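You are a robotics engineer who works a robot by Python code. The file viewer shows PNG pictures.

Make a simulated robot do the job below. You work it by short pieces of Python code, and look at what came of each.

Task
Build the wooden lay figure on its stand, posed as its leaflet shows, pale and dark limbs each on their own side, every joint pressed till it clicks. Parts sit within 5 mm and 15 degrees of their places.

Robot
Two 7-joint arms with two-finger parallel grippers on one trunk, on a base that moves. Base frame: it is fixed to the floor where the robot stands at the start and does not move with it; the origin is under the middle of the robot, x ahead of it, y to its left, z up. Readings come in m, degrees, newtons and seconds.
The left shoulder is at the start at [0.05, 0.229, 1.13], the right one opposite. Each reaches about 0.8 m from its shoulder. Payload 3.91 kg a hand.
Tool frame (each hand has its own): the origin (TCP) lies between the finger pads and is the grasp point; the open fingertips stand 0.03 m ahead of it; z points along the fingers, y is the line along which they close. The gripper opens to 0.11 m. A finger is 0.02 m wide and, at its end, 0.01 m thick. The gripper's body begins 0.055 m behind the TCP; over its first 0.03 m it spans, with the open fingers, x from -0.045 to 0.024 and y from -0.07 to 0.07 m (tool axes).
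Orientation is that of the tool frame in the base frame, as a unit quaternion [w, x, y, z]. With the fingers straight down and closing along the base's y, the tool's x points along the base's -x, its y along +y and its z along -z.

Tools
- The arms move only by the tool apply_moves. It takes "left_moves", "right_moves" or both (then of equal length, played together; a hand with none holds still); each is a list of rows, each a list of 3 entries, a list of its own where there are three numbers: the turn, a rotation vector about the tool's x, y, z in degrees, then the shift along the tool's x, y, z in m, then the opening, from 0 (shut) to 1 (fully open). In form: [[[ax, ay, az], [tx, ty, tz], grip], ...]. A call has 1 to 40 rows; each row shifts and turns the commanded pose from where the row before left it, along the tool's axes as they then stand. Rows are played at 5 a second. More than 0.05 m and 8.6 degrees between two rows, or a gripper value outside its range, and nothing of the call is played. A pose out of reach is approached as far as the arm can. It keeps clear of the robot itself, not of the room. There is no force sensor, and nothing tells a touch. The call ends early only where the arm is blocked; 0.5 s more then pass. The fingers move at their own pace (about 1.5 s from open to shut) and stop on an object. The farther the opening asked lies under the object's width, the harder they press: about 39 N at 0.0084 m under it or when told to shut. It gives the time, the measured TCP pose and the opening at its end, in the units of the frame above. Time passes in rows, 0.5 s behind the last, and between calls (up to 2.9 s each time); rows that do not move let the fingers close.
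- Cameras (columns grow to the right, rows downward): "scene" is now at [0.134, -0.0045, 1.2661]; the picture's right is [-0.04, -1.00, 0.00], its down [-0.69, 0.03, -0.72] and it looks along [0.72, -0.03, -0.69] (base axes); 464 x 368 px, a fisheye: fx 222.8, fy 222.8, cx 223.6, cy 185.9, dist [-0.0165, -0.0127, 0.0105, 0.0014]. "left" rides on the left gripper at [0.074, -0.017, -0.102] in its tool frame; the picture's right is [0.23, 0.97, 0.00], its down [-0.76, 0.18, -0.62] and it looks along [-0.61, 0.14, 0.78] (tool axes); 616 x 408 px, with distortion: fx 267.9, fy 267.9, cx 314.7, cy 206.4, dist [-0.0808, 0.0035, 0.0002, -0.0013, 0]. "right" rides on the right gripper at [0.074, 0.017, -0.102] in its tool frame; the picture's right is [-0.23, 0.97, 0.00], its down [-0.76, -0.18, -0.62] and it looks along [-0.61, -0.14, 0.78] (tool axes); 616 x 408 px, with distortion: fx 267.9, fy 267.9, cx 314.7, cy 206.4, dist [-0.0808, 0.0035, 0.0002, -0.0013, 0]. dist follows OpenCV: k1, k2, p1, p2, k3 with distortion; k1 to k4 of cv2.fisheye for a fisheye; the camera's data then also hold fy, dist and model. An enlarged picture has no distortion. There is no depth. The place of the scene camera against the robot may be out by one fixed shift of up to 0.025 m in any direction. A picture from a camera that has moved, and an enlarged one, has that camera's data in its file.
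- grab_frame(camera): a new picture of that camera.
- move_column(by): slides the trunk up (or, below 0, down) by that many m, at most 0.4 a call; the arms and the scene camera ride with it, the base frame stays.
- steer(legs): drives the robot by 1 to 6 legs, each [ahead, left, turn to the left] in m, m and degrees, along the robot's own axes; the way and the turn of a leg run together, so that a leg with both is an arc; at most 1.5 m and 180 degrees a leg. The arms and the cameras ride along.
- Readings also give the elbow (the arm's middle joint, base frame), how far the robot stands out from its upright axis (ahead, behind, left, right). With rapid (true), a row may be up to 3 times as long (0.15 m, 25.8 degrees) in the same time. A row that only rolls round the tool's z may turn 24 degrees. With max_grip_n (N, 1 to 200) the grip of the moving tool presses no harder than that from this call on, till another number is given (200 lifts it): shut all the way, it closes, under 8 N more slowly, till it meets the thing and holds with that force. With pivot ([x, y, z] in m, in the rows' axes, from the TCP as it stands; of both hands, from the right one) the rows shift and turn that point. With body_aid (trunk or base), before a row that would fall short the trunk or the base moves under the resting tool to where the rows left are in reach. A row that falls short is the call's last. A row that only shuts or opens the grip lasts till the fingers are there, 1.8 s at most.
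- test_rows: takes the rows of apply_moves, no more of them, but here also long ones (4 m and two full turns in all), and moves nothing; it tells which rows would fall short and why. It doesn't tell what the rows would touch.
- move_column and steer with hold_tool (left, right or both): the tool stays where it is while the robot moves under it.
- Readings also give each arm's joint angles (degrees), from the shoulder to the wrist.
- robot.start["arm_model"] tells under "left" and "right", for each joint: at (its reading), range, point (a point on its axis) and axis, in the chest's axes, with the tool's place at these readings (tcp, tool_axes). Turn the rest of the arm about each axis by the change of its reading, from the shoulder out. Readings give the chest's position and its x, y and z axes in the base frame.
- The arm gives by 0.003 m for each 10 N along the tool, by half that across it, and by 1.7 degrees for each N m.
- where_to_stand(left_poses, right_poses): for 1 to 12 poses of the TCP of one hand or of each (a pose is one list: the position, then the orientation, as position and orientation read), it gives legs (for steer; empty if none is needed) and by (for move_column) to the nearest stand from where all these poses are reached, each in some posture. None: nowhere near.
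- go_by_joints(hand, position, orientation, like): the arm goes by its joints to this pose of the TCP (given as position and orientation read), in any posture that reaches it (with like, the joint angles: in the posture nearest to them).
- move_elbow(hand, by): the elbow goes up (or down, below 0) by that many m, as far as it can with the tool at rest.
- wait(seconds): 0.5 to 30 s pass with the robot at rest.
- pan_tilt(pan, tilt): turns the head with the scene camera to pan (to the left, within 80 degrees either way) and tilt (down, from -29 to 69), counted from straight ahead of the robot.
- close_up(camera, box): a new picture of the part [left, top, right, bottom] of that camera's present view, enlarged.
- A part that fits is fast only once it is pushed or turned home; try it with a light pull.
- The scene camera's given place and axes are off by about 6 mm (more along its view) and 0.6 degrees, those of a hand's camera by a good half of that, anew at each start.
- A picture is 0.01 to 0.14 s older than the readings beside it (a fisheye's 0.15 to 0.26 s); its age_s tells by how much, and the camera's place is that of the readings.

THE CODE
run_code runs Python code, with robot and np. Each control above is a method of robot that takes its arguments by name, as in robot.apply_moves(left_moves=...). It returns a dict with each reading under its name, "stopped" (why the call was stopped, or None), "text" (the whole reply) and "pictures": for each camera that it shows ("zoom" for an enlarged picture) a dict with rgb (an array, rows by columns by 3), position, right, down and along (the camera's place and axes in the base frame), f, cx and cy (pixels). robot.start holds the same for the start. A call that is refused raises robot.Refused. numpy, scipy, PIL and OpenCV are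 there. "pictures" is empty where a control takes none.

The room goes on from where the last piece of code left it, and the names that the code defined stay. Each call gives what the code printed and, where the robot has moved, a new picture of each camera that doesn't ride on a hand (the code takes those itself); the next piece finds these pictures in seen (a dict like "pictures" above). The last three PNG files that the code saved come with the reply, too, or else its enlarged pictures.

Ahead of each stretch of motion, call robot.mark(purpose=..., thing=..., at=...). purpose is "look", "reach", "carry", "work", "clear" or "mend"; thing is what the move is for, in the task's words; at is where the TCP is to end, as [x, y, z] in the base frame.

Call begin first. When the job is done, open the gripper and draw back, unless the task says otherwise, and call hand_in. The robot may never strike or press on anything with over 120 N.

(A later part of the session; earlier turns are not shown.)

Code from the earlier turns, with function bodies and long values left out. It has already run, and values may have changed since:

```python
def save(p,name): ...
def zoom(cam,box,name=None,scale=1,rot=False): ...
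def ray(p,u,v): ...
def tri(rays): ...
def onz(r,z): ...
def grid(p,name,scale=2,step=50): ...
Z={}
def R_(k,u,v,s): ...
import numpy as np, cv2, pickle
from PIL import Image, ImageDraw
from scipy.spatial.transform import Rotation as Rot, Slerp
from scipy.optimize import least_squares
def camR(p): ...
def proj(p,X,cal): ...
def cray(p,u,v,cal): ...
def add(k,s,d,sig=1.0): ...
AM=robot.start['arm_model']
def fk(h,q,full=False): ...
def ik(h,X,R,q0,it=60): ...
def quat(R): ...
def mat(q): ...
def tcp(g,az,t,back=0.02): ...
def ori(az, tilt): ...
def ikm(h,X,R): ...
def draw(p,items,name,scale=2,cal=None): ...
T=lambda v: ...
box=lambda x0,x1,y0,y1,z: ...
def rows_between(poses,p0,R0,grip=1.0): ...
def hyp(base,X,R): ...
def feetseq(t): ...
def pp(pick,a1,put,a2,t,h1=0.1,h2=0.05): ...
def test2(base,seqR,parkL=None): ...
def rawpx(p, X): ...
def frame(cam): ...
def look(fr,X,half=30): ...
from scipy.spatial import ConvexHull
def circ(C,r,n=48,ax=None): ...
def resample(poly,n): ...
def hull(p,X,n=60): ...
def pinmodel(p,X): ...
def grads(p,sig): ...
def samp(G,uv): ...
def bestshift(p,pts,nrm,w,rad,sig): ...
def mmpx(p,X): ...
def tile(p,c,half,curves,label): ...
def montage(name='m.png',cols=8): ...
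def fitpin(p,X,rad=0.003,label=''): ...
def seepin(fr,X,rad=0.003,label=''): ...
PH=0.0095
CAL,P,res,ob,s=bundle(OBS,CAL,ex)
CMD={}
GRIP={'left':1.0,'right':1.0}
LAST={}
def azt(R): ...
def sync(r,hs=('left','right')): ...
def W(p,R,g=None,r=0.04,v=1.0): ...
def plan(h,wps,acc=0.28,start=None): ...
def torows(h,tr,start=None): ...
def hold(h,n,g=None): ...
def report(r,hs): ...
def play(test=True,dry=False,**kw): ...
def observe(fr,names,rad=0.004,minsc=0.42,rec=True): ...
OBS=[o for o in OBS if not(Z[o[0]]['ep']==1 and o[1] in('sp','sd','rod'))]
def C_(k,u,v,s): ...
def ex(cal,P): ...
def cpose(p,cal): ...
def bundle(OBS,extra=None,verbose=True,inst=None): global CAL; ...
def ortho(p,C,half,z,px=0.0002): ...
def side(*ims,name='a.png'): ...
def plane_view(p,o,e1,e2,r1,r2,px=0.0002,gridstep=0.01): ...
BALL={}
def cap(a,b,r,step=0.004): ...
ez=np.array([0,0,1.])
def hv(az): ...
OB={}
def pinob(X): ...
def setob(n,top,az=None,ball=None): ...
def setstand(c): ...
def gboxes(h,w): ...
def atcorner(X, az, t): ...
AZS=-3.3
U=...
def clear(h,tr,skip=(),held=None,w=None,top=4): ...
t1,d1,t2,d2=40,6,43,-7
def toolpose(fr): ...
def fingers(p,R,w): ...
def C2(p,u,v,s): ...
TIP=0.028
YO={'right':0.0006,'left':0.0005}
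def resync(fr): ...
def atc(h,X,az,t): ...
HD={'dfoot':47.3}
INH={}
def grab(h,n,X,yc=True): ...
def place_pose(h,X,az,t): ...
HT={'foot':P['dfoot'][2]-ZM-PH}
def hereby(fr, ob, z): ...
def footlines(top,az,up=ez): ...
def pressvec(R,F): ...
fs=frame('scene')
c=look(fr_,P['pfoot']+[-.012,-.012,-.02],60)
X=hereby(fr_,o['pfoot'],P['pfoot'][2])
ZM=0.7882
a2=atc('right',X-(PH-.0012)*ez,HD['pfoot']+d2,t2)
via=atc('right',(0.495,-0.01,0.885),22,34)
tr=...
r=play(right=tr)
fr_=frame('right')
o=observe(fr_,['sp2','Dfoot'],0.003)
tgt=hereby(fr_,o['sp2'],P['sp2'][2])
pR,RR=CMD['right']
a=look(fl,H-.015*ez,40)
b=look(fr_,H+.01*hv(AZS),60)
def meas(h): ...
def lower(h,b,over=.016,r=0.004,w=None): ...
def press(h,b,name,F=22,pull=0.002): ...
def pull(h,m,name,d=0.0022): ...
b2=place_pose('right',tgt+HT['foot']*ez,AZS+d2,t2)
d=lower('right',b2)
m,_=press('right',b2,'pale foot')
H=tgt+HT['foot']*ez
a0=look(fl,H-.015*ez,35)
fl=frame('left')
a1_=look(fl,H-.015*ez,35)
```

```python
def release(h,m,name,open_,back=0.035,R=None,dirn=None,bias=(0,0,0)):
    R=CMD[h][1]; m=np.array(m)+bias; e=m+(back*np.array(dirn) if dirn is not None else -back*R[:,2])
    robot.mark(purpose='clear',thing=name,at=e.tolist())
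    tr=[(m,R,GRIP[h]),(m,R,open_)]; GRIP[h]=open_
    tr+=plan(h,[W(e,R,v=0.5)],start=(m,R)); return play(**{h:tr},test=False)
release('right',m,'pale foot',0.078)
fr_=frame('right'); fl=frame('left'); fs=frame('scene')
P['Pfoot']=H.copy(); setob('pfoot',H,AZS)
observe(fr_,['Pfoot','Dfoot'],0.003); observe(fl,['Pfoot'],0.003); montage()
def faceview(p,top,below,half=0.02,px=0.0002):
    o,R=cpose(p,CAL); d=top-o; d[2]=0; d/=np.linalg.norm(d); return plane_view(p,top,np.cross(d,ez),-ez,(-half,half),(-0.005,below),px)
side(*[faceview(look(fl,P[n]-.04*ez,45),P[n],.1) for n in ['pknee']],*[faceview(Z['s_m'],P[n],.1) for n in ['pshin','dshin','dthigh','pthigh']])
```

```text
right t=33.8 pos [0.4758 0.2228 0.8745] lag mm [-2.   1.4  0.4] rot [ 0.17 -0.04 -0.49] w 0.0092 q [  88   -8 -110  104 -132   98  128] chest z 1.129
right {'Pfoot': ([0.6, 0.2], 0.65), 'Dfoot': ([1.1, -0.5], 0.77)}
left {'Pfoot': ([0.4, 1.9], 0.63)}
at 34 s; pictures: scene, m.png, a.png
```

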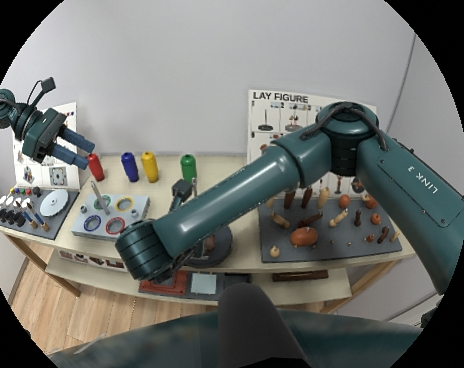

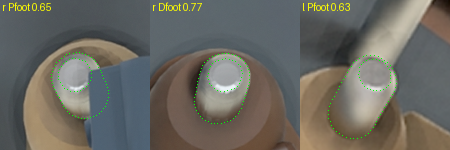

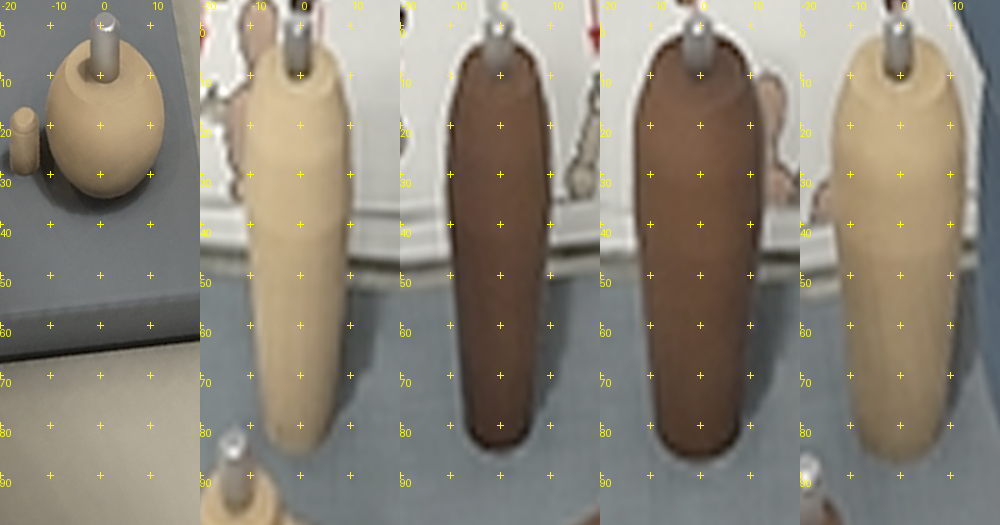

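```python
res=bundle(OBS,ex,inst=(0.0005,0.1))
for n in ['Pfoot','Dfoot','dshin','dthigh','pshin','pthigh','matFL']: print(n,P[n])
for n in ['pshin','dshin','pthigh','dthigh','pknee','dknee','waist','neck']: setob(n,P[n])
def atpad(h,X,az,t,s=0.010,x=0.0):
    # TCP pose that puts the pad's point s behind the tip (x across) at X
    R=ori(az,t); return np.array(X,float)-R@np.array([x,YO[h],TIP-s]),R
TS=28
for az in (35,45,55,65):
    g=atpad('right',P['dshin']-.025*ez,az,TS); print(az); clear('right',[(g[0]+k*ez,g[1],.036/.11) for k in (0,.02,.04)],skip=['dshin'])
for az in (65,75,85):
    g=atpad('right',P['Dfoot']+(.0715-.025)*ez,az,TS); print(az); clear('right',[(g[0]+k*ez,g[1],.028/.11) for k in (0,.02,.04)])
```

```text
scene [-0.11   0.036  0.074] [ -5.43  11.49 -19.33] +- [0.93 0.53 1.6 ]
left [0.042 0.118 0.068] [ 1.92 -1.33 -0.26] +- [0.69 0.75 1.49]
right [ 0.067 -0.132 -0.044] [-1.67 -0.69  1.79] +- [0.4  0.6  1.44]
drive [0.14 0.11] -0.002 rms 0.51 out []
Pfoot [0.512  0.2142 0.8291]
Dfoot [0.5096 0.1746 0.829 ]
dshin [ 0.6    -0.0871  0.8695]
dthigh [ 0.6042 -0.0373  0.8694]
pshin [0.6083 0.0124 0.8695]
pthigh [ 0.5957 -0.1369  0.8695]
matFL [0.4434 0.0566 0.7886]
35
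  clear: pthigh-finger2 5.4 @0; pthigh-finger 7.3 @0; dthigh-finger 8.0 @0; dthigh-finger2 25.5 @0
45
  clear: pthigh-finger2 9.6 @0; pthigh-finger 10.1 @0; dthigh-finger 12.0 @0; pthigh-slide 25.2 @0
55
  clear: pthigh-finger2 14.0 @0; pthigh-finger 14.2 @0; dthigh-finger 16.7 @0; pthigh-slide 24.9 @0
65
  clear: pthigh-finger2 17.3 @0; pthigh-finger 17.6 @0; leaflet-body 19.0 @0; dthigh-finger 20.4 @0
65
  clear: rod-finger 6.0 @0; rod-finger2 18.2 @2; rod-cam 25.9 @0; rod-body 27.5 @1
75
  clear: rod-finger 9.4 @0; rod-finger2 20.5 @2; rod-cam 24.5 @0; rod-body 28.5 @1
85
  clear: rod-finger 12.7 @0; rod-finger2 22.7 @2; rod-cam 23.4 @0; rod-body 28.9 @1
at 34 s; pictures: none, as the robot has not moved
```

```python
ZM=0.7885; HT['shin']=P['dshin'][2]-ZM-PH; HT['thigh']=P['dthigh'][2]-ZM-PH; HT['knee']=P['pknee'][2]-ZM-PH; print(HT)
g=atpad('right',P['dshin']-.025*ez,58,TS)
pre=U(g,.040*ez-.012*hv(58))
tr=plan('right',[W(*atc('right',(0.472,0.20,0.875),-6,42),r=0.02),W(*atc('right',(0.485,0.08,0.915),20,34),r=0.08,g=0.31),W(*U(pre,[-.015,.02,.035]),r=0.03),W(*pre)])
clear('right',tr,top=6)
robot.mark(purpose='reach',thing='dark shin',at=g[0].tolist())
r=play(right=tr)
fr_=frame('right'); fs=frame('scene'); fl=frame('left')
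o=observe(fr_,['dshin','dthigh','pthigh','pshin'],0.003); observe(fs,['Pfoot','Dfoot','rod2','pknee'],0.003);  observe(fl,['Pfoot','pknee'],0.003); montage()
X=hereby(fr_,o['dshin'],P['dshin'][2]); print(X)
side(fr_['rgb'],look(fs,(P['Pfoot']+P['Dfoot'])/2-.02*ez,30)['rgb'])
```

```text
{'foot': np.float64(0.019363832188730785), 'shin': np.float64(0.07148244436117064), 'thigh': np.float64(0.07140544223482677), 'knee': np.float64(0.01968959120175002)}
  clear: rod-finger 9.4 @0; dshin-finger 17.1 @13; pthigh-finger 24.2 @13; rod-finger2 29.7 @0; pthigh-finger2 31.1 @13; pfoot-finger 33.1 @0
right t=37.0 pos [ 0.5858 -0.1038  0.9017] lag mm [-2.8  0.3  1.3] rot [ 0.14 -0.06 -0.53] w 0.0341 q [ 102   61 -117  102  -76   46  -25] chest z 1.1311
right {'dshin': ([0.5, -0.5], 0.69), 'dthigh': ([0.3, -0.8], 0.76), 'pshin': ([0.2, -1.1], 0.68)}
scene {'Pfoot': ([-0.1, 0.2], 0.82), 'Dfoot': ([0.1, 0.0], 0.82), 'rod2': ([0.2, -0.0], 0.74), 'pknee': ([0.0, 0.1], 0.65)}
left {'Pfoot': ([0.1, 0.6], 0.67), 'pknee': ([0.9, -0.1], 0.52)}
[ 0.6007 -0.0871  0.8695]
at 37 s; pictures: scene, m.png, a.png
```

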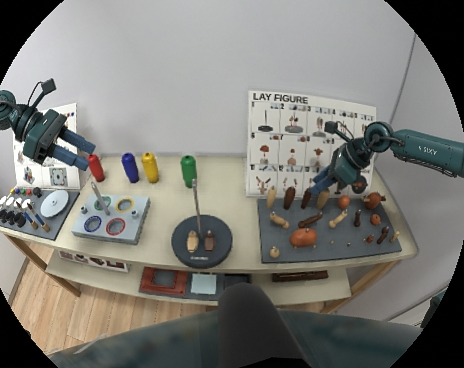

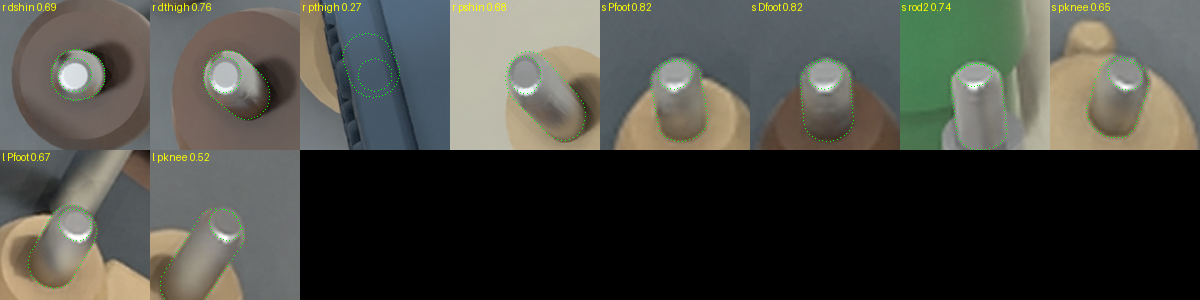

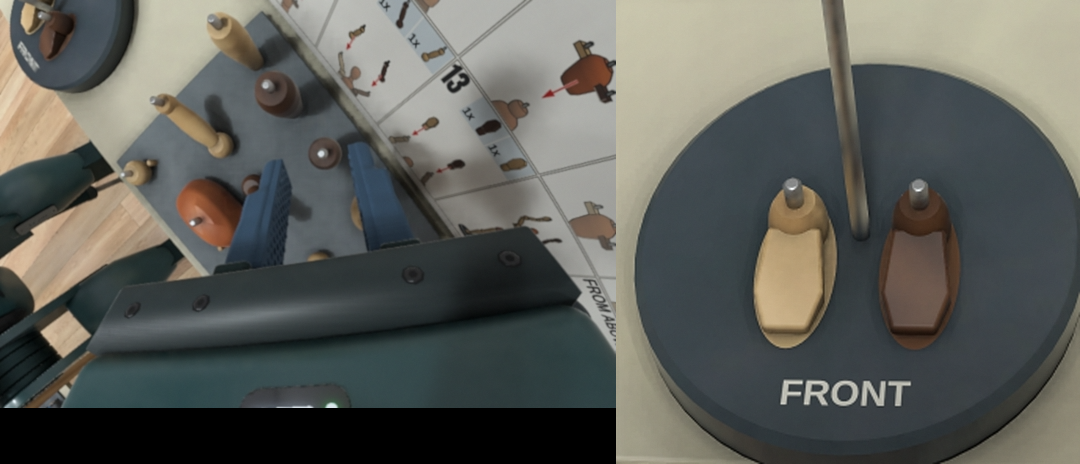

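```python
def warm(p,sig):
    I=cv2.GaussianBlur(p['rgb'].astype(np.float32),(0,0),sig); return ((I[...,0]-I[...,2])/(I.sum(2)+25))[...,None].astype(np.float32),np.sqrt(I/255)
def body3(top,ax,prof): return np.vstack([circ(np.array(top)-d*ax,r,40,ax) for d,r in prof])
def edges(p,pts,nrm,rad,sig=1.0,blue=-0.075):
    Wm,I=warm(p,sig); t=np.arange(-rad-4,rad+4.01,0.25); uv=pts[:,None]+t[None,:,None]*nrm[:,None]
    w=samp(Wm,uv)[...,0]; c=samp(I,uv); k=int(4*max(1.5,sig*1.5))
    dw=np.zeros_like(w); dw[:,k:-k]=w[:,:-2*k]-w[:,2*k:]; dc=np.zeros_like(w); dc[:,4:-4]=np.linalg.norm(c[:,:-8]-c[:,8:],axis=2)
    sc=np.clip(dw,0,None)*(dc+0.01); sc[:,np.abs(t)>rad]=0; j=sc.argmax(1); i=np.arange(len(j))
    jo=np.clip(j+3*k,0,len(t)-1); ji=np.clip(j-3*k,0,len(t)-1); H_,W_=p['rgb'].shape[:2]
    ok=(dw[i,j]>0.035)&(w[i,jo]>blue)&(w[i,ji]>0.10)&(np.abs(t[j])<rad-.3)&(pts[:,0]>3)&(pts[:,0]<W_-3)&(pts[:,1]>3)&(pts[:,1]<H_-3)
    return pts+t[j][:,None]*nrm,ok
def hulldist(p,X3,E):
    uv=proj(p,X3,CAL); eq=ConvexHull(uv).equations; return (E@eq[:,:2].T+eq[:,2]).max(1)
def tile2(p,X3,E,ok,label,size=300):
    uv=proj(p,X3,CAL); hp=resample(uv[ConvexHull(uv).vertices],90)[0]; c=(hp.max(0)+hp.min(0))/2; half=(hp.max(0)-hp.min(0)).max()*.75
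    k=size/(2*half); M=np.array([[k,0,size/2-k*c[0]],[0,k,size/2-k*c[1]]])
    im=Image.fromarray(cv2.warpAffine((255*(p['rgb']/255.)**.75).astype(np.uint8),M,(size,size),flags=cv2.INTER_CUBIC)); d=ImageDraw.Draw(im)
    for u,v in (hp-c)*k+size/2: d.point((u,v),fill=(0,255,0))
    for u,v in (E[ok]-c)*k+size/2: d.rectangle([u-.5,v-.5,u+.5,v+.5],fill=(255,0,0))
    d.text((2,1),label,fill=(255,255,0)); return im
PROF={'shin':[(.0095,.0070),(.016,.0092),(.026,.0104),(.04,.0100),(.055,.0088),(.068,.0078),(.081,.0068)],
      'thigh':[(.0095,.0085),(.015,.0115),(.024,.013),(.04,.0124),(.055,.011),(.068,.0098),(.081,.0088)],
      'knee':[(.0095,.0075),(.012,.0098),(.016,.0114),(.0195,.0118),(.023,.0113),(.027,.0095),(.0292,.0075)]}
def fitprof(k,views):
    prof=np.array(PROF[k]); r0=prof[:,1].copy()
    for it in range(3):
        D=[]
        for p,top in views:
            pts,nrm=hull(p,body3(top,ez,prof),120); s=mmpx(p,top); E,ok=edges(p,pts,nrm,(0.002 if it==0 else 0.001)/s); D.append((p,top,E,ok,s))
        def f(x): return np.concatenate([hulldist(p,body3(top+x[len(r0)+3*i:len(r0)+3*i+3],ez,np.c_[prof[:,0],x[:len(r0)]]),E[ok])*s/.0002 for i,(p,top,E,ok,s) in enumerate(D)]+[(x[:len(r0)]-r0)/.0005,x[len(r0):]/.0004])
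        x=least_squares(f,np.r_[prof[:,1],np.zeros(3*len(D))],x_scale=1e-3,loss='soft_l1').x; prof[:,1]=x[:len(r0)]
    PROF[k]=[tuple(a) for a in prof]; print(k,np.round(prof[:,1]*1000,1),np.round(x[len(r0):]*1000,1))
    return [tile2(p,body3(top+x[len(r0)+3*i:len(r0)+3*i+3],ez,prof),E,ok,k) for i,(p,top,E,ok,s) in enumerate(D)]
ims=fitprof('shin',[(look(fs,P['pshin']-.04*ez,22),P['pshin']),(look(fr_,P['pshin']-.04*ez,70),P['pshin'])])
ims+=fitprof('thigh',[(look(fs,P['dthigh']-.04*ez,22),P['dthigh'])])
ims+=fitprof('knee',[(look(fs,P['pknee']-.02*ez,20),P['pknee'])])
side(*ims)
```

```text
shin [ 7.4  9.5 10.7 10.7  8.8  7.8  6.9] [ 0.8 -0.4  0.1  0.9  0.2  1.2]
thigh [ 8.6 11.4 13.3 13.  11.   9.8  8.8] [ 0.5 -0.5  0.7]
knee [ 7.5  9.8 11.5 11.9 11.3  9.2  7.5] [ 0.  -0.2  0.1]
at 37 s; pictures: a.png
```

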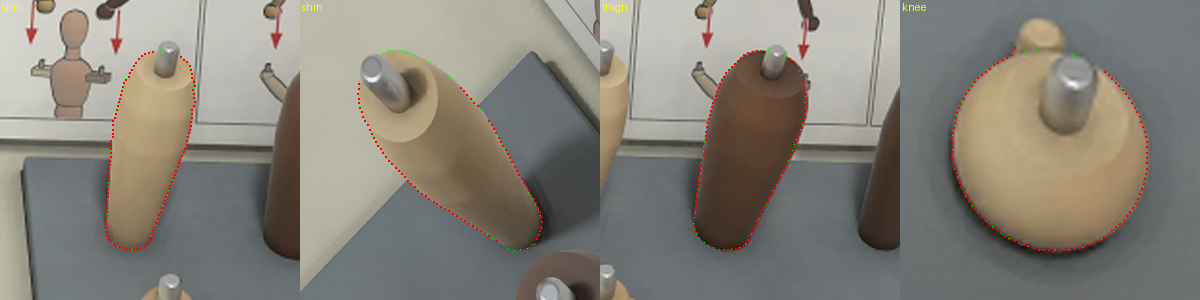

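```python
def pick(h,g,n,wexp,via=None,skip=()):
    tr=plan(h,([W(*via,r=0.015,v=0.5)] if via else [])+[W(*g,v=0.35)]); clear(h,tr,skip=[n]+list(skip))
    r=play(**{h:tr+[tr[-1],(tr[-1][0],tr[-1][1],0.0)]},test=False); w=r[h+'_grip_width']
    assert wexp-.004<w<wexp+.0015,w
resync(fr_)
g=atpad('right',X-.031*ez,58,TS)
pick('right',g,'dshin',.0214)
grab('right','dshin',X)
b=place_pose('right',P['Dfoot']+HT['shin']*ez,78,TS)
tr=plan('right',[W(*U(CMD['right'],[0,0,.115]),r=0.03),W(b[0]+[0.015,-.075,.075],ori(72,TS),r=0.07),W(*U(b,[0,0,.016]))])
clear('right',tr,held=INH['right']['held'],w=.02,top=6)
robot.mark(purpose='carry',thing='dark shin',at=b[0].tolist())
r=play(right=tr)
def fitbody(p,top,prof,ax,rad=0.003,label='',tilt=True):
    o,_=cpose(p,CAL); d=top-o; v=d/np.linalg.norm(d); d[2]=0; l=np.cross(ez,d/np.linalg.norm(d)); up=np.cross(v,l); up*=np.sign(up[2]); L=prof[-1][0]; s=mmpx(p,top)
    def pose(x):
        t=top+x[0]*l+x[2]*ez; bt=top-L*ax+(x[1] if tilt else x[0])*l+x[2]*ez; return t,(t-bt)/np.linalg.norm(t-bt),bt
    x=np.zeros(3)
    for rr in (rad,rad/2,0.0008):
        t,a,_=pose(x); pts,nrm=hull(p,body3(t,a,prof),140); E,ok=edges(p,pts,nrm,rr/s,max(1,0.00012/s))
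        x=least_squares(lambda x:np.r_[hulldist(p,body3(*pose(x)[:2],prof),E[ok])*s/.0002,x/.003],x,x_scale=1e-3,loss='cauchy').x
    t,a,bt=pose(x); return dict(top=t,bot=bt,l=l,x=x,n=int(ok.sum()),im=tile2(p,body3(t,a,prof),E,ok,label))
def held_now(h,fr):
    p,R=toolpose(fr); return p+R@INH[h]['v'],R@INH[h]['R'].T@ez
def sidecheck(fr,top,ax,k,tgtname,refname=None,half=None):
    prof=PROF[k]; L=prof[-1][0]; o,_=cpose(fr,CAL); dist=np.linalg.norm(top-o)
    p=look(fr,top-(L/2+.008)*ax,half or max(22 if fr['cam']=='scene' else 45,(L+.04)*(.55 if fr['cam']=='scene' else .8)/dist*fr['f']))
    fb=fitbody(p,top,prof,ax,label=fr['cam']); ref=refname or tgtname
    r=seepin(fr,P[ref],0.003,ref); ro,rd=cray(r[0],*r[1],CAL); Xr=ro+rd*((P[ref]-ro)@rd); err=Xr-P[ref]
    e=(fb['bot']-err-P[tgtname])@fb['l']
    print(' %s: l=%s bottom off %.1f mm (top %.1f), z %.1f, n=%d, ref err %s sc %.2f'%(fr['cam'],np.round(fb['l'][:2],2),e*1000,(fb['top']-err-P[tgtname])@fb['l']*1000,fb['x'][2]*1000,fb['n'],np.round(err*1000,1),r[2]))
    return fb['l'],e,fb['im']
fr_=frame('right'); fs=frame('scene'); fl=frame('left')
top,ax=held_now('right',fr_); print(top,ax)
rp=seepin(fr_,top,0.003,'held'); print('held pin shift',rp[3]*1000)
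o=observe(fr_,['Pfoot'],0.003); print('ref',(hereby(fr_,o['Pfoot'],P['Pfoot'][2])-P['Pfoot'])*1000,'top vs tgt',(hereby(fr_,rp,top[2])-P['Dfoot'])*1000)
c1=sidecheck(fs,top,ax,'shin','Dfoot'); c2=sidecheck(fl,top,ax,'shin','Dfoot','Pfoot')
montage(); side(c1[2],c2[2],fr_['rgb'])
```

```text
resync right [-1.6  0.9  1. ] [-2.8  0.3  1.3] [ 0.27 -0.06 -0.55]
  clear: pthigh-finger2 12.7 @4; pthigh-finger 14.0 @3; dthigh-finger 17.5 @4; pthigh-slide 19.1 @4
right t=38.9 pos [ 0.595  -0.0931  0.8526] lag mm [-0.7  0.8 -1.8] rot [-0.32 -0.15  0.39] w 0.0198 q [  96   57 -118   98  -77   41  -26] chest z 1.1311
 in hand [14.6  0.6 -9.4]
  clear: dfoot-held 3.5 @12; rod-finger 7.3 @12; rod-held 7.4 @12; pthigh-finger2 15.3 @0; pthigh-finger 15.7 @0; dthigh-finger 17.7 @0
right t=42.0 pos [0.5047 0.1658 0.9002] lag mm [-2.6 -0.6 -1.1] rot [-0.31 -0.29  0.21] w 0.0195 q [ 101   24 -115  109  -90   40    5] chest z 1.1335
[0.5079 0.1746 0.9167] [-0.0027  0.0046  1.    ]
held pin shift [-1.38    0.8448]
right {'Pfoot': ([0.5, -1.2], 0.59)}
ref [0.9491 0.8583 0.    ] top vs tgt [-3.3434 -0.2362 87.7142]
 scene: l=[-0.07  1.  ] bottom off -1.1 mm (top -0.9), z 0.9, n=54, ref err [-1.3 -0.  -0.9] sc 0.41
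 left: l=[ 0.99 -0.13] bottom off -1.4 mm (top -4.5), z 2.6, n=57, ref err [-0.2  0.5 -0.3] sc 0.65
at 42 s; pictures: scene, m.png, a.png
```

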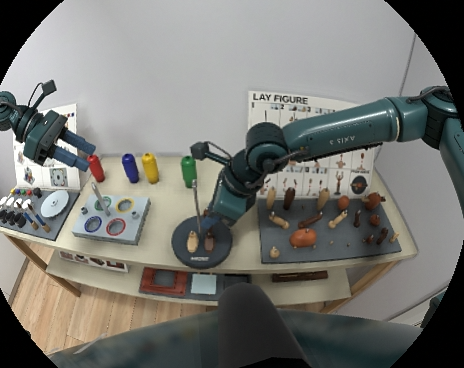

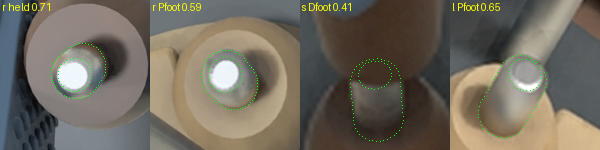

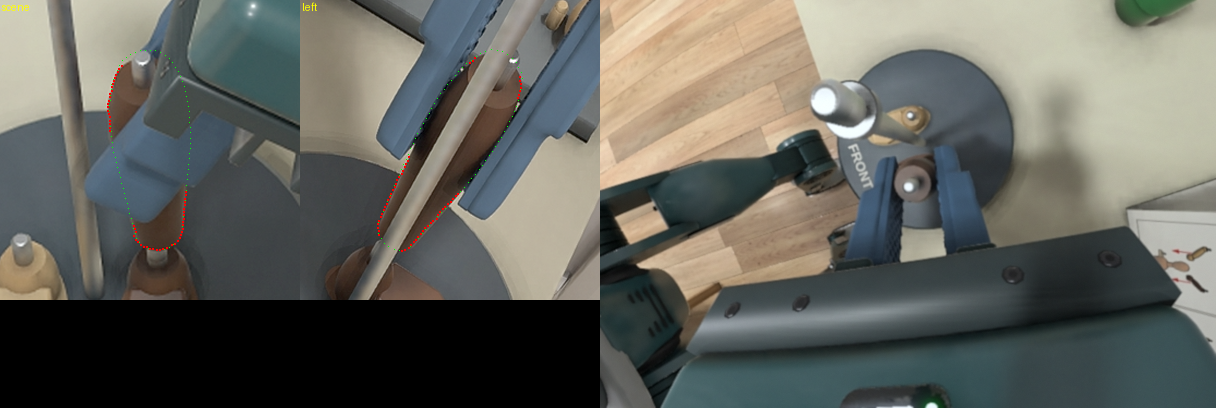

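```python
def aligned(h,top,bot,seat,yaw=0.0):
    # pose that stands the held part (measured top, bottom) upright with its bottom at seat; CMD must be synced to the same frame
    a=(top-bot)/np.linalg.norm(top-bot); dR=Rot.from_euler('z',yaw,degrees=True).as_matrix()@Rot.from_rotvec(np.cross(a,ez)).as_matrix(); p,R=CMD[h]
    print(' lean %.1f deg'%np.degrees(np.arccos(a[2])),'shift',np.round((seat-bot)*1000,1)); return seat+dR@(p-bot),dR@R
resync(fr_)
T0=P['Dfoot']; zt=top[2]+0.0008
topm=np.array([T0[0]-.0044,T0[1]-.0011,zt]); botm=np.array([T0[0]-.0015,T0[1]-.0011,zt-.081])
b=aligned('right',topm,botm,T0-PH*ez)
d=lower('right',b,over=.0135,r=0.002)
assert d[2]<3.5
m,_=press('right',b,'dark shin')
m2,_=pull('right',m,'dark shin')
fs=frame('scene'); fl=frame('left'); fr_=frame('right')
side(look(fs,T0+.02*ez,25)['rgb'],look(fl,T0+.02*ez,45)['rgb'])
```

```text
resync right [-1.7 -0.1  0.3] [-2.6 -0.6 -1.1] [-0.27 -0.16  0.1 ]
 lean 2.1 deg shift [  1.5   1.1 -17. ]
  clear: rod-finger 5.4 @3; rod-finger2 17.5 @4; rod-cam 20.6 @4
right t=43.1 pos [0.5095 0.1673 0.883 ] lag mm [ 0.1 -0.1 -2.1] rot [ 0.02  0.02 -0.02] w 0.0195 q [  98   24 -115  106  -87   40    2] chest z 1.1336
 lowered, off seat mm [-0.6 -0.2 -1.2]
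right t=44.2 pos [0.5096 0.1671 0.8827] lag mm [-0.  -1.7  4. ] rot [ 0.16 -0.19  0.1 ] w 0.0195 q [  98   24 -115  106  -88   39    2] chest z 1.1334
 pressed, off seat mm [-0.7 -0.2 -1.9] force ~15 N
right t=45.3 pos [0.5097 0.1668 0.8827] lag mm [ 1.   0.  -2.2] rot [ 0.23 -0.28  0.08] w 0.0195 q [  98   24 -115  106  -88   39    2] chest z 1.1345
 pulled, moved mm [ 0.4 -0.4 -0. ]
at 45 s; pictures: scene, a.png
```

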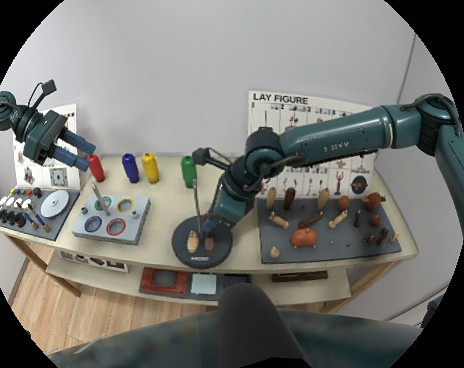

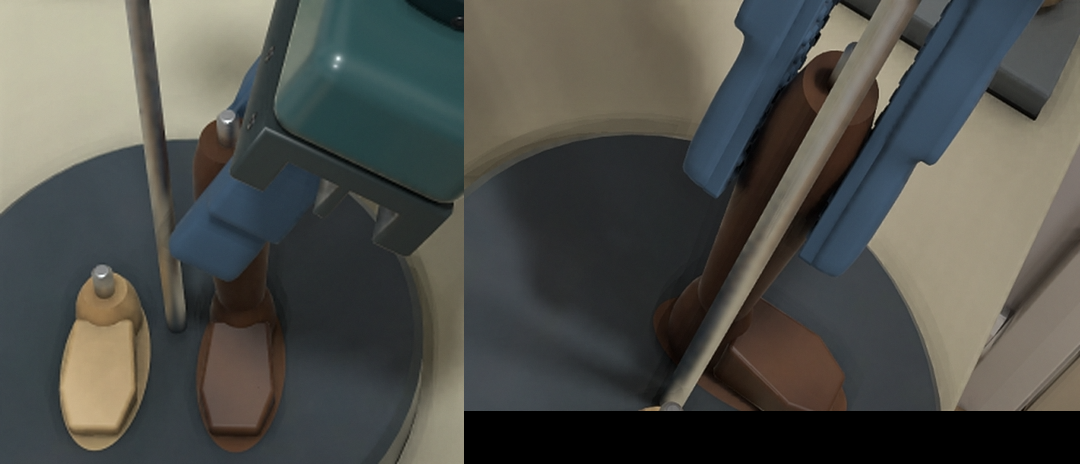

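```python
release('right',m,'dark shin',0.29,back=0.045)
P['Dshin']=P['Dfoot']+HT['shin']*ez; setob('dshin',P['Dshin'])
fr_=frame('right'); fs=frame('scene'); fl=frame('left')
observe(fr_,['Dshin','Pfoot'],0.003); observe(fs,['Dshin','Pfoot','rod2'],0.003); montage()
def armsim(h,tr,q0=None):
    q=np.array(q0 if q0 is not None else LAST[h+'_joint angles'],float); c=np.array(LAST['chest position']); rg=np.array(AM[h]['range']); out=[]
    for p,R,g in tr:
        for k in range(6):
            x,r,pts,axs=fk(h,q,True); e=np.r_[p-c-x,0.3*Rot.from_matrix(R@r.T).as_rotvec()]; J=np.vstack([np.cross(axs,x-pts).T,0.3*axs.T])
            q=np.clip(q+np.degrees(J.T@np.linalg.solve(J@J.T+1e-4*np.eye(6),e)),rg[:,0],rg[:,1])
        out.append((q.copy(),fk(h,q,True)[2]+c))
    return out
def armclear(h,tr):
    best=(9,); sim=armsim(h,tr)
    for i,(q,pts) in enumerate(sim):
        A=np.vstack([cap(pts[3],pts[5],.052,.02),cap(pts[1],pts[3],.06,.03)])
        for n,S_ in OB.items():
            d=(np.linalg.norm(A[:,None,:3]-S_[None,:,:3],axis=2)-A[:,3:]-S_[None,:,3]).min()
            if d<best[0]: best=(d,n,i)
    print('  arm clear: %s %.0f mm @%d'%(best[1],best[0]*1000,best[2]),'end q',np.round(sim[-1][0]).astype(int),'elbow',sim[-1][1][3])
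resync(fl)
TK=25
gk=atc('right',np.array([*P['dknee'][:2],ZM+.0022])-.002*hv(60),60,TK); prek=U(gk,.036*ez-.008*hv(60))
trR=plan('right',[W(*U(CMD['right'],[0,-.05,.02]),r=0.03),W(prek[0]+[0,.09,.08],ori(64,TK),r=0.08,g=0.33),W(*prek)])
gs=atpad('left',P['pshin']-.031*ez,-62,TS); pres=U(gs,.046*ez-.012*hv(-62))
trL=plan('left',[W((0.585,0.20,1.05),ori(-70,34),r=0.1,g=0.31),W(*U(pres,[-.005,.015,.05]),r=0.04),W(*pres)])
trL=hold('left',3)+trL
clear('right',trR); armclear('right',trR); clear('left',trL); armclear('left',trL)
clear('right',[(gk[0],gk[1],.33)],skip=['dknee']); clear('left',[(gs[0],gs[1],.31)],skip=['pshin']); armclear('left',trL+[(gs[0],gs[1],.31)])
play(left=trL,right=trR,dry=True)
```

```text
right t=47.1 pos [0.5078 0.1453 0.919 ] lag mm [ 2.1 -1.5 -3.7] rot [-0.05  0.11  0.  ] w 0.0316 q [ 102   29 -113  110  -83   44   -1] chest z 1.1346
right {'Dshin': ([-0.1, 0.4], 0.62), 'Pfoot': ([-0.4, 0.3], 0.59)}
scene {'Dshin': ([0.2, 1.0], 0.72), 'Pfoot': ([-0.4, 0.2], 0.82), 'rod2': ([-0.1, -0.1], 0.74)}
 resync left [-0.9  0.1  1.9] [-1.1  0.1  0.6] [-0.25  0.04 -0.13]
  clear: phand-finger 4.3 @14; dhand-finger 8.8 @13; phand-finger2 13.8 @14; dshin-finger 16.6 @0
  arm clear: rod 123 mm @0 end q [ 107   93 -125   93  -67   60  -69] elbow [ 0.1459 -0.3911  1.1242]
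  clear: pshin-finger 17.2 @16; leaflet-finger 38.5 @16; leaflet-body 39.2 @16; dthigh-finger 39.5 @16
  arm clear: rod 45 mm @16 end q [  89    5 -101   78  -95   51   14] elbow [0.4509 0.3848 1.1257]
  clear: phand-finger2 -3.7 @0; mat-finger 2.2 @0; phand-finger 3.0 @0; waist-finger 5.8 @0
  clear: dthigh-finger 15.4 @0; leaflet-finger 24.5 @0; leaflet-body 24.8 @0; pup-finger2 27.4 @0
  arm clear: rod 8 mm @17 end q [  84    2 -103   72  -97   48   12] elbow [0.4489 0.3665 1.0984]
17 rows: every row is in reach
at 47 s; pictures: scene, m.png
```

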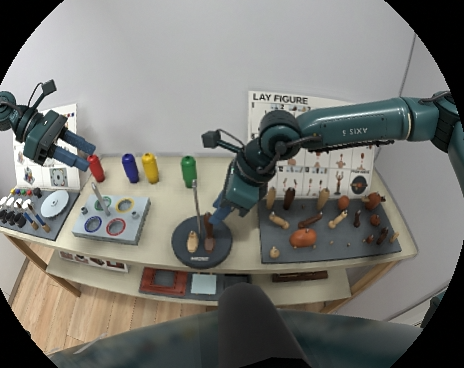

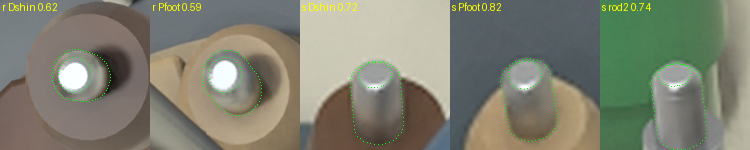

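```python
import io,contextlib
def minclear(h,tr,**k):
    f=io.StringIO()
    with contextlib.redirect_stdout(f): clear(h,tr,top=1,**k)
    return f.getvalue().strip()[7:]
print(P['dknee'],P['waist'],BALL['phand'],BALL['dhand'])
for t in (15,22):
    for az in (0,20,40,60,75,90,105,120):
        g=atc('right',np.array([*P['dknee'][:2],ZM+.0022])-(.0085-.0002*t)*hv(az),az,t); print(t,az,minclear('right',[(g[0]+k*ez,g[1],.30) for k in (0,.02,.04)],skip=['dknee','mat']).replace('mat','MAT'),end=' | ')
        f=io.StringIO()
        with contextlib.redirect_stdout(f): clear('right',[(g[0]+k*ez,g[1],.30) for k in (0,.02,.04)],skip=['dknee'],top=3)
        print(f.getvalue().strip())
for t in (14,18,22):
    for az in (-45,-62):
        gs=atpad('left',P['pshin']-.031*ez,az,t); pres=U(gs,.046*ez-.012*hv(az))
        tr=plan('left',[W((0.585,0.20,1.06),ori(-70,28),r=0.1,g=0.31),W(*U(pres,[-.005,.015,.05]),r=0.04),W(*pres),W(*gs)]); print(t,az); armclear('left',tr); clear('left',tr,skip=['pshin'],top=2)
    g=atpad('left',P['Pfoot']+(.0715-.031)*ez,-88,t); clear('left',[(g[0]+k*ez,g[1],.28) for k in (0,.02,.04)])
```

```text
[ 0.4775 -0.3266  0.8177] [ 0.5215 -0.3082  0.8198] [ 0.4437 -0.3384  0.798 ] [ 0.4486 -0.2863  0.798 ]
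15 0 MAT-finger 2.2 @0 | clear: mat-finger 2.2 @0; dhand-finger2 5.2 @0; phand-finger2 7.9 @0
15 20 MAT-finger 2.2 @0 | clear: mat-finger 2.2 @0; dhand-finger2 6.1 @0; dhand-finger 11.1 @0
15 40 MAT-finger 2.2 @0 | clear: mat-finger 2.2 @0; phand-finger2 7.7 @0; dhand-finger2 7.8 @0
15 60 phand-finger2 1.0 @0 | clear: phand-finger2 1.0 @0; mat-finger 2.2 @0; phand-finger 4.5 @0
15 75 phand-finger2 -5.7 @0 | clear: phand-finger2 -5.7 @0; phand-finger -2.0 @0; mat-finger 2.2 @0
15 90 phand-finger2 -7.8 @0 | clear: phand-finger2 -7.8 @0; phand-finger -2.8 @0; mat-finger 2.2 @0
15 105 phand-finger2 -5.8 @0 | clear: phand-finger2 -5.8 @0; phand-finger -0.8 @0; mat-finger 2.2 @0
15 120 phand-finger2 -6.2 @0 | clear: phand-finger2 -6.2 @0; phand-finger -1.4 @0; mat-finger 2.2 @0
22 0 dhand-finger2 1.9 @0 | clear: dhand-finger2 1.9 @0; mat-finger 2.2 @0; phand-finger2 3.6 @0
22 20 MAT-finger 2.2 @0 | clear: mat-finger 2.2 @0; dhand-finger2 6.1 @0; dhand-finger 11.1 @0
22 40 MAT-finger 2.2 @0 | clear: mat-finger 2.2 @0; phand-finger2 3.5 @0; dhand-finger2 7.9 @0
22 60 phand-finger2 -3.2 @0 | clear: phand-finger2 -3.2 @0; mat-finger 2.2 @0; phand-finger 2.4 @0
22 75 phand-finger2 -9.7 @0 | clear: phand-finger2 -9.7 @0; phand-finger -4.0 @0; mat-finger 2.2 @0
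22 90 phand-finger2 -7.8 @0 | clear: phand-finger2 -7.8 @0; phand-finger -2.8 @0; mat-finger 2.2 @0
22 105 phand-finger2 -5.8 @0 | clear: phand-finger2 -5.8 @0; phand-finger -0.8 @0; mat-finger 2.2 @0
22 120 phand-finger2 -4.8 @0 | clear: phand-finger2 -4.8 @0; phand-finger -1.4 @0; mat-finger 2.2 @0
14 -45
  arm clear: rod 37 mm @14 end q [  87   -9 -106   59  -90   63   25] elbow [0.4429 0.3093 1.1138]
  clear: leaflet-cam 10.0 @14; dthigh-finger 10.2 @14
14 -62
  arm clear: rod 33 mm @14 end q [  86   -8 -103   57  -87   63    3] elbow [0.4433 0.3137 1.1071]
  clear: leaflet-body 15.5 @14; leaflet-cam 15.8 @14
  clear: rod-body 8.8 @1; rod-finger 11.2 @0; rod-finger2 15.4 @0; rod-slide 18.1 @2
18 -45
  arm clear: rod 32 mm @14 end q [  87   -6 -106   64  -94   59   29] elbow [0.4459 0.324  1.114 ]
  clear: dthigh-finger 9.8 @14; leaflet-cam 18.2 @14
18 -62
  arm clear: rod 27 mm @14 end q [  85   -5 -103   62  -90   59    6] elbow [0.4462 0.3304 1.1054]
  clear: dthigh-finger 16.4 @14; leaflet-body 18.0 @14
  clear: rod-finger 11.0 @0; rod-body 14.3 @2; rod-finger2 16.5 @0; dshin-finger 18.1 @0
22 -45
  arm clear: rod 25 mm @14 end q [  87   -4 -106   69  -99   55   33] elbow [0.4478 0.3372 1.1132]
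  clear: dthigh-finger 9.5 @14; dthigh-finger2 21.1 @14
22 -62
  arm clear: rod 20 mm @14 end q [  85   -2 -103   66  -93   54    8] elbow [0.4479 0.3458 1.1026]
  clear: dthigh-finger 16.0 @14; leaflet-body 20.7 @14
  clear: rod-finger 10.8 @0; dshin-finger 17.7 @0; rod-finger2 17.7 @0; rod-body 19.1 @2
at 47 s; pictures: none, as the robot has not moved
```

```python
TK=17; AK=30; TL=19; AL=-58
def ballgrasp(h,xy,az,t,z0=None,lift=.0022): return atc(h,np.array([xy[0],xy[1],(ZM if z0 is None else z0)+lift])-(.0085-.0002*t)*hv(az),az,t)
gk=ballgrasp('right',P['dknee'],AK,TK); prek=U(gk,.06*ez)
trR=plan('right',[W(*U(CMD['right'],[0,-.05,.02]),r=0.03),W(prek[0]+[0,.09,.06],ori(42,TK),r=0.08,g=0.31),W(*prek)])
gs=atpad('left',P['pshin']-.031*ez,AL,TL); pres=U(gs,.046*ez-.008*hv(AL))
trL=hold('left',3)+plan('left',[W((0.59,0.20,1.06),ori(-68,28),r=0.1,g=0.31),W(*U(pres,[-.005,.015,.05]),r=0.04),W(*pres)])
clear('right',trR); clear('left',trL); armclear('left',trL)
robot.mark(purpose='reach',thing='pale shin (left hand) and dark knee (right hand)',at=gs[0].tolist())
r=play(left=trL,right=trR); print(r['left_elbow'])
fl=frame('left'); fr_=frame('right'); fs=frame('scene')
o=observe(fl,['pshin','dthigh','pthigh','dup','pfore'],0.004); ok_=observe(fr_,['dknee','waist','neck','dfore','chest','chestp','chestd'],0.004); montage()
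side(fl['rgb'],fr_['rgb'])
```

```text
clear: dshin-finger 16.4 @0; dhand-finger 19.4 @13; phand-finger 28.2 @14; rod-finger 31.0 @0
  clear: pshin-finger 16.1 @16; leaflet-body 33.9 @16; dthigh-finger 34.4 @16; leaflet-cam 34.9 @16
  arm clear: rod 62 mm @16 end q [  91   -2 -101   69  -90   61   14] elbow [0.4498 0.348  1.134 ]
left t=50.8 pos [0.6006 0.0241 0.8969] lag mm [-0.8 -0.4 -4.7] rot [-0.13 -0.    0.03] w 0.0338 q [  90   -1 -100   69  -90   62   14] chest z 1.1303
right t=50.8 pos [ 0.476  -0.33    0.8781] lag mm [ 2.  -2.1 -2.3] rot [-0.13  0.17  0.34] w 0.0344 q [ 108   95 -120  104  -88   63  -22] chest z 1.1303
[0.4505, 0.3531, 1.1299]
left {'pshin': ([-1.6, -0.0], 0.84), 'dthigh': ([-1.5, -0.0], 0.75), 'dup': ([-1.3, -0.8], 0.49), 'pfore': ([-1.6, -0.1], 0.49)}
right {'dknee': ([0.2, -1.1], 0.72), 'waist': ([0.3, -1.9], 0.7), 'neck': ([-0.6, -1.2], 0.73), 'dfore': ([-1.5, -2.3], 0.76), 'chestd': ([-0.7, -1.0], 0.66)}
at 51 s; pictures: scene, m.png, a.png
```

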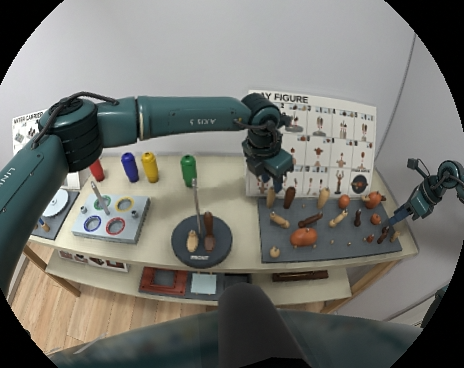

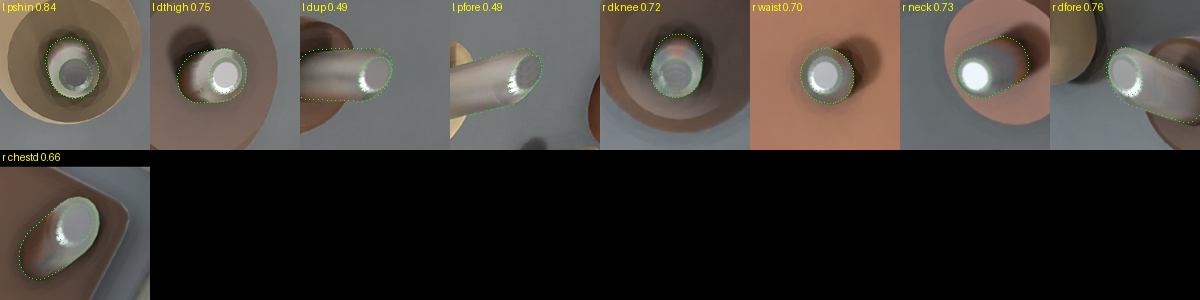

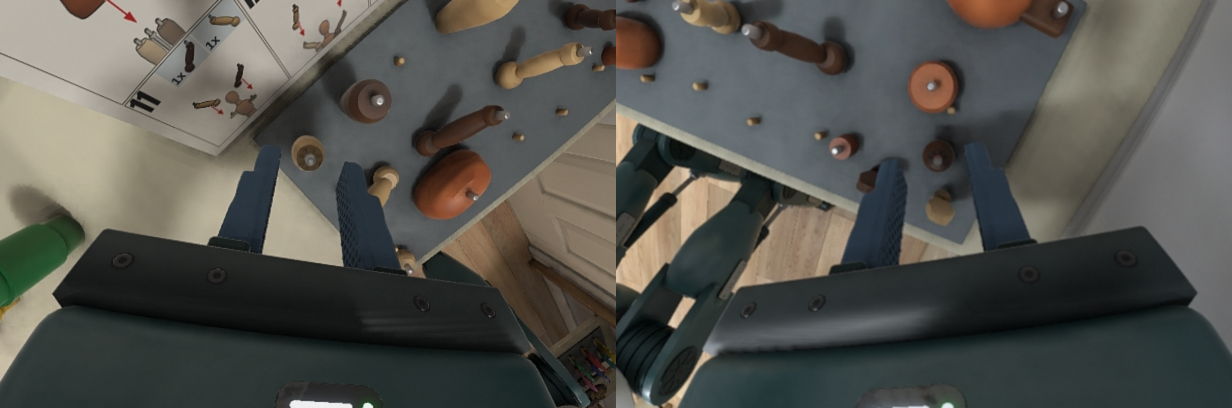

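```python
res=bundle(OBS,ex,inst=(0.0005,0.1))
for n in ['Pfoot','Dfoot','Dshin','pshin','dknee','waist','matFL']: print(n,P[n])
ims=[]
for fr in (fl,fr_):
    p,R=toolpose(fr); c=look(fr,p+R@[0.01,0,0.015],90)
    ims.append(plane_view(c,p+R@[0.01,0,0],R[:,1],-R[:,2],(-0.032,0.032),(-0.036,0.008),0.0001,0.005))
side(*ims)
```

```text
scene [-0.099 -0.004 -0.001] [ -5.28  11.38 -19.84] +- [0.72 0.5  1.11]
left [0.035 0.118 0.   ] [ 2.21 -1.28  0.16] +- [0.48 0.59 1.02]
right [ 0.067 -0.069 -0.129] [-1.8  -0.81  2.46] +- [0.34 0.42 0.96]
drive [ 0.25 -0.04] 0.011 rms 0.54 out []
Pfoot [0.5122 0.2145 0.8281]
Dfoot [0.5098 0.1747 0.8284]
Dshin [0.5098 0.1745 0.8983]
pshin [0.6086 0.0128 0.8692]
dknee [ 0.4784 -0.3264  0.8174]
waist [ 0.5225 -0.308   0.8194]
matFL [0.4437 0.0567 0.7883]
at 51 s; pictures: a.png
```

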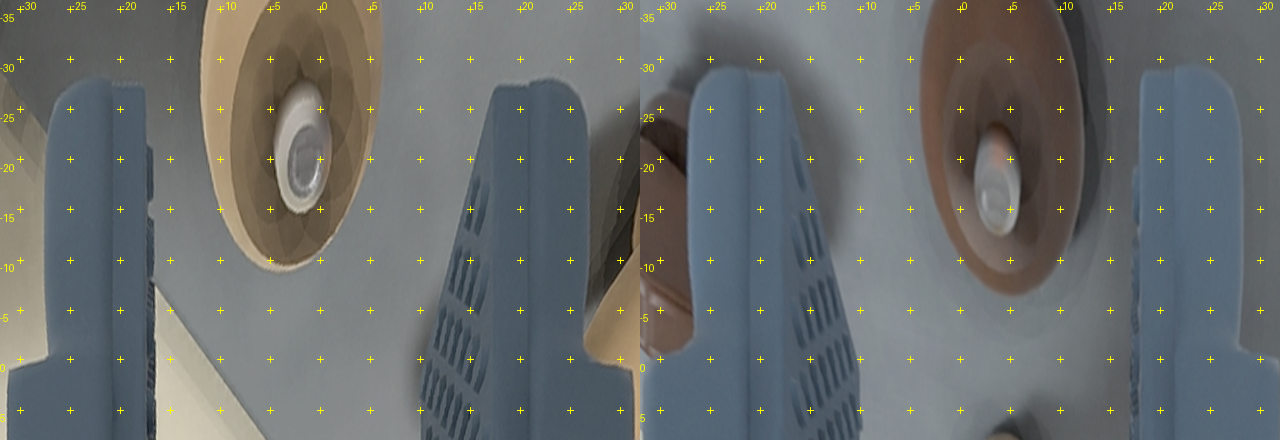

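```python
YO={'left':0.0001,'right':0.0001}; ZM=0.7883
X=hereby(fl,o['pshin'],P['pshin'][2]); resync(fl)
gs=atpad('left',X-.032*ez,AL,TL)
pick('left',gs,'pshin',.0214)
grab('left','pshin',X)
b=place_pose('left',P['Pfoot']+HT['shin']*ez,-86,TL)
c=CMD['left']
trL=plan('left',[W(*U(c,[0,0,.075]),r=0.035),W(b[0]+[0.10,.015,.075],ori(-72,TL),r=0.06),W(b[0]+[0.02,.04,.035],ori(-84,TL),r=0.03),W(*U(b,[0,0.002,.016]))])
clear('left',trL,held=INH['left']['held'],w=.02,top=6); armclear('left',trL)
```

```text
resync left [ 0.6  0.5 -2.5] [-0.8 -0.4 -4.7] [-0.19  0.08 -0.01]
  clear: dthigh-finger 15.0 @4; leaflet-body 20.6 @4; leaflet-cam 22.1 @4; leaflet-finger 24.9 @4
left t=52.6 pos [0.6049 0.018  0.8553] lag mm [-1.2 -0.5  1. ] rot [ 0.39 -0.03 -0.02] w 0.0194 q [  86   -4 -103   64  -92   59   12] chest z 1.1303
 in hand [ 10.4   0.1 -12.3]
  clear: pfoot-held 3.4 @12; rod-held 5.8 @12; rod-finger 7.3 @12; rod-finger2 15.6 @12; dthigh-finger 16.9 @0; rod-body 18.2 @12
  arm clear: rod 28 mm @0 end q [ 90  39 -99 110 -88  63 -16] elbow [0.3937 0.5585 1.1265]
at 53 s; pictures: scene
```

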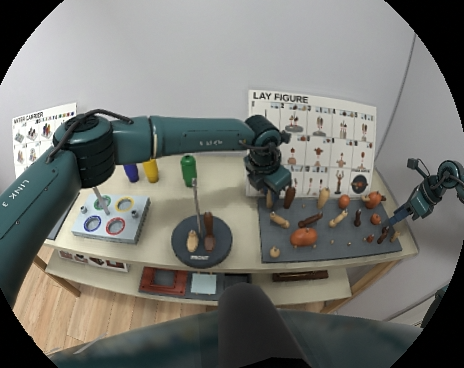

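```python
print([minclear('left',[t],held=INH['left']['held'],w=.02) for t in trL[3:]])
robot.mark(purpose='carry',thing='pale shin',at=b[0].tolist())
r=play(left=trL)
fl=frame('left'); fs=frame('scene')
top,ax=held_now('left',fl); print(top,ax)
rp=seepin(fl,top,0.003,'held'); print('held pin shift',rp[3]*1000)
o=observe(fl,['Dshin'],0.003); 
print('ref',(hereby(fl,o['Dshin'],P['Dshin'][2])-P['Dshin'])*1000,'top vs tgt',(hereby(fl,rp,top[2])-P['Pfoot'])*1000)
c1=sidecheck(fs,top,ax,'shin','Pfoot','Dshin')
montage(); side(c1[2],look(fl,top,70)['rgb'])
```

```text
['leaflet-body 34.8 @0', 'leaflet-cam 42.4 @0', 'rod-body 32.2 @0', 'rod-body 21.4 @0', 'rod-body 38.2 @0', 'rod-body 33.7 @0', 'rod-finger 36.6 @0', 'pfoot-held 20.9 @0', 'pfoot-held 6.8 @0', 'pfoot-held 3.4 @0']
left t=55.7 pos [0.5108 0.2208 0.9026] lag mm [-1.1 -1.5  2. ] rot [ 0.59  0.2  -0.  ] w 0.0194 q [  91   39 -100  110  -88   63  -16] chest z 1.1302
[0.5125 0.216  0.9192] [ 0.0008 -0.0069  1.    ]
held pin shift [-0.7968 -0.3432]
left {'Dshin': ([-0.5, 1.5], 0.64)}
ref [0.0826 1.4556 0.    ] top vs tgt [ 1.1242  1.4095 91.0708]
 scene: l=[-0.2   0.98] bottom off 1.0 mm (top 0.5), z -3.6, n=46, ref err [0. 0. 0.] sc 0.59
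at 56 s; pictures: scene, m.png, a.png
```

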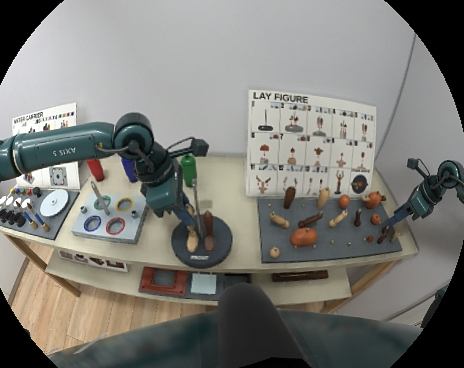

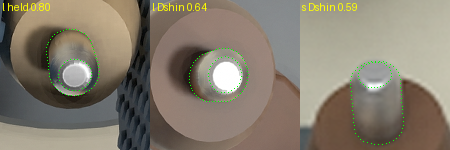

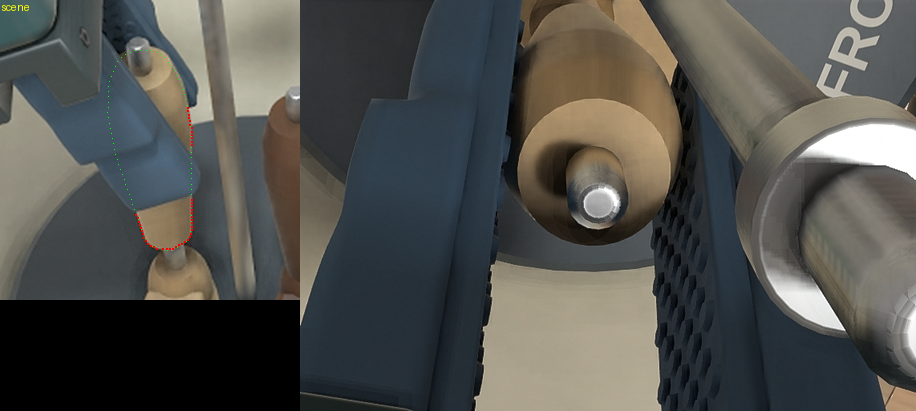

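```python
def referr(fr,refs):
    es=[]
    for ref in refs:
        r=seepin(fr,P[ref],0.003,ref)
        if r and r[2]>0.5: ro,rd=cray(r[0],*r[1],CAL); es.append(ro+rd*((P[ref]-ro)@rd)-P[ref])
    return np.mean(es,0) if es else np.zeros(3)
def fit3d(h,frs,refs,k,tilt_sd=2.5,pinviews=None,rad=0.003):
    # top pin and axis of the held part in the frame of P, from several cameras; each camera is corrected by reference pins
    fr0=frs[0]; top,ax=held_now(h,fr0); prof=PROF[k]; L=prof[-1][0]; V=[]
    for fr,rf in zip(frs,refs):
        err=referr(fr,rf); o,_=cpose(fr,CAL); dist=np.linalg.norm(top-o)
        if not V: top0=top-err
        rp=seepin(fr,top0+err,rad,'held'); pin=cray(rp[0],*rp[1],CAL) if rp and rp[2]>0.5 else None
        p=look(fr,top0-L/2*ax,max(22 if fr['cam']=='scene' else 45,min(130,(L*(1 if fr is not fr0 else .4)+.03)*(.55 if fr['cam']=='scene' else .8)/dist*fr['f'])))
        V.append(dict(err=err,pin=pin,p=p,s=mmpx(p,top0))); print('  ',fr['cam'],'ref err',np.round(err*1000,1),'pin',rp and round(float(rp[2]),2))
    def pose(x): a=ax+[x[3],x[4],0]; return top0+x[:3],a/np.linalg.norm(a)
    x=np.zeros(5)
    for rr in (rad,rad*.6,0.001,0.0007):
        t,a=pose(x)
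        for v in V: pts,nrm=hull(v['p'],body3(t+v['err'],a,prof),140); v['E'],v['ok']=edges(v['p'],pts,nrm,rr/v['s'],max(1,0.00012/v['s']))
        def f(x):
            t,a=pose(x); r=[x[:2]/.002,x[2:3]/.0012,x[3:]/np.radians(tilt_sd)]
            for v in V:
                if v['ok'].sum()>3: r.append(hulldist(v['p'],body3(t+v['err'],a,prof),v['E'][v['ok']])*v['s']/.0004)
                if v['pin'] is not None: r+=[np.cross(t+v['err']-v['pin'][0],v['pin'][1])/.0003]*4
            return np.concatenate(r)
        s=least_squares(f,x,x_scale=[1e-3]*3+[1e-2]*2,loss='soft_l1',f_scale=.7); x=s.x
    t,a=pose(x); ims=[tile2(v['p'],body3(t+v['err'],a,prof),v['E'],v['ok'],v['p']['cam']) for v in V]
    print(' fit shift',np.round(x[:3]*1000,1),'tilt',np.round(np.degrees(x[3:]),1)); return t,t-L*a,V[0]['err'],ims
t_,b_,err,ims=fit3d('left',[fl,fs],[['Dshin'],['Dshin','rod2']],'shin')
print('top',(t_-P['Pfoot'])*1000,'bot',(b_-P['Pfoot'])*1000); montage(); side(*ims)
```

```text
left ref err [ 0.1  1.4 -0.1] pin 0.81
   scene ref err [ 0.  -0.1  0. ] pin 0.79
 fit shift [ 0.2  0.6 -2.1] tilt [1.  0.3]
top [ 0.4194  0.6667 89.0565] bot [-1.0287  0.7392  8.0695]
at 56 s; pictures: m.png, a.png
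```

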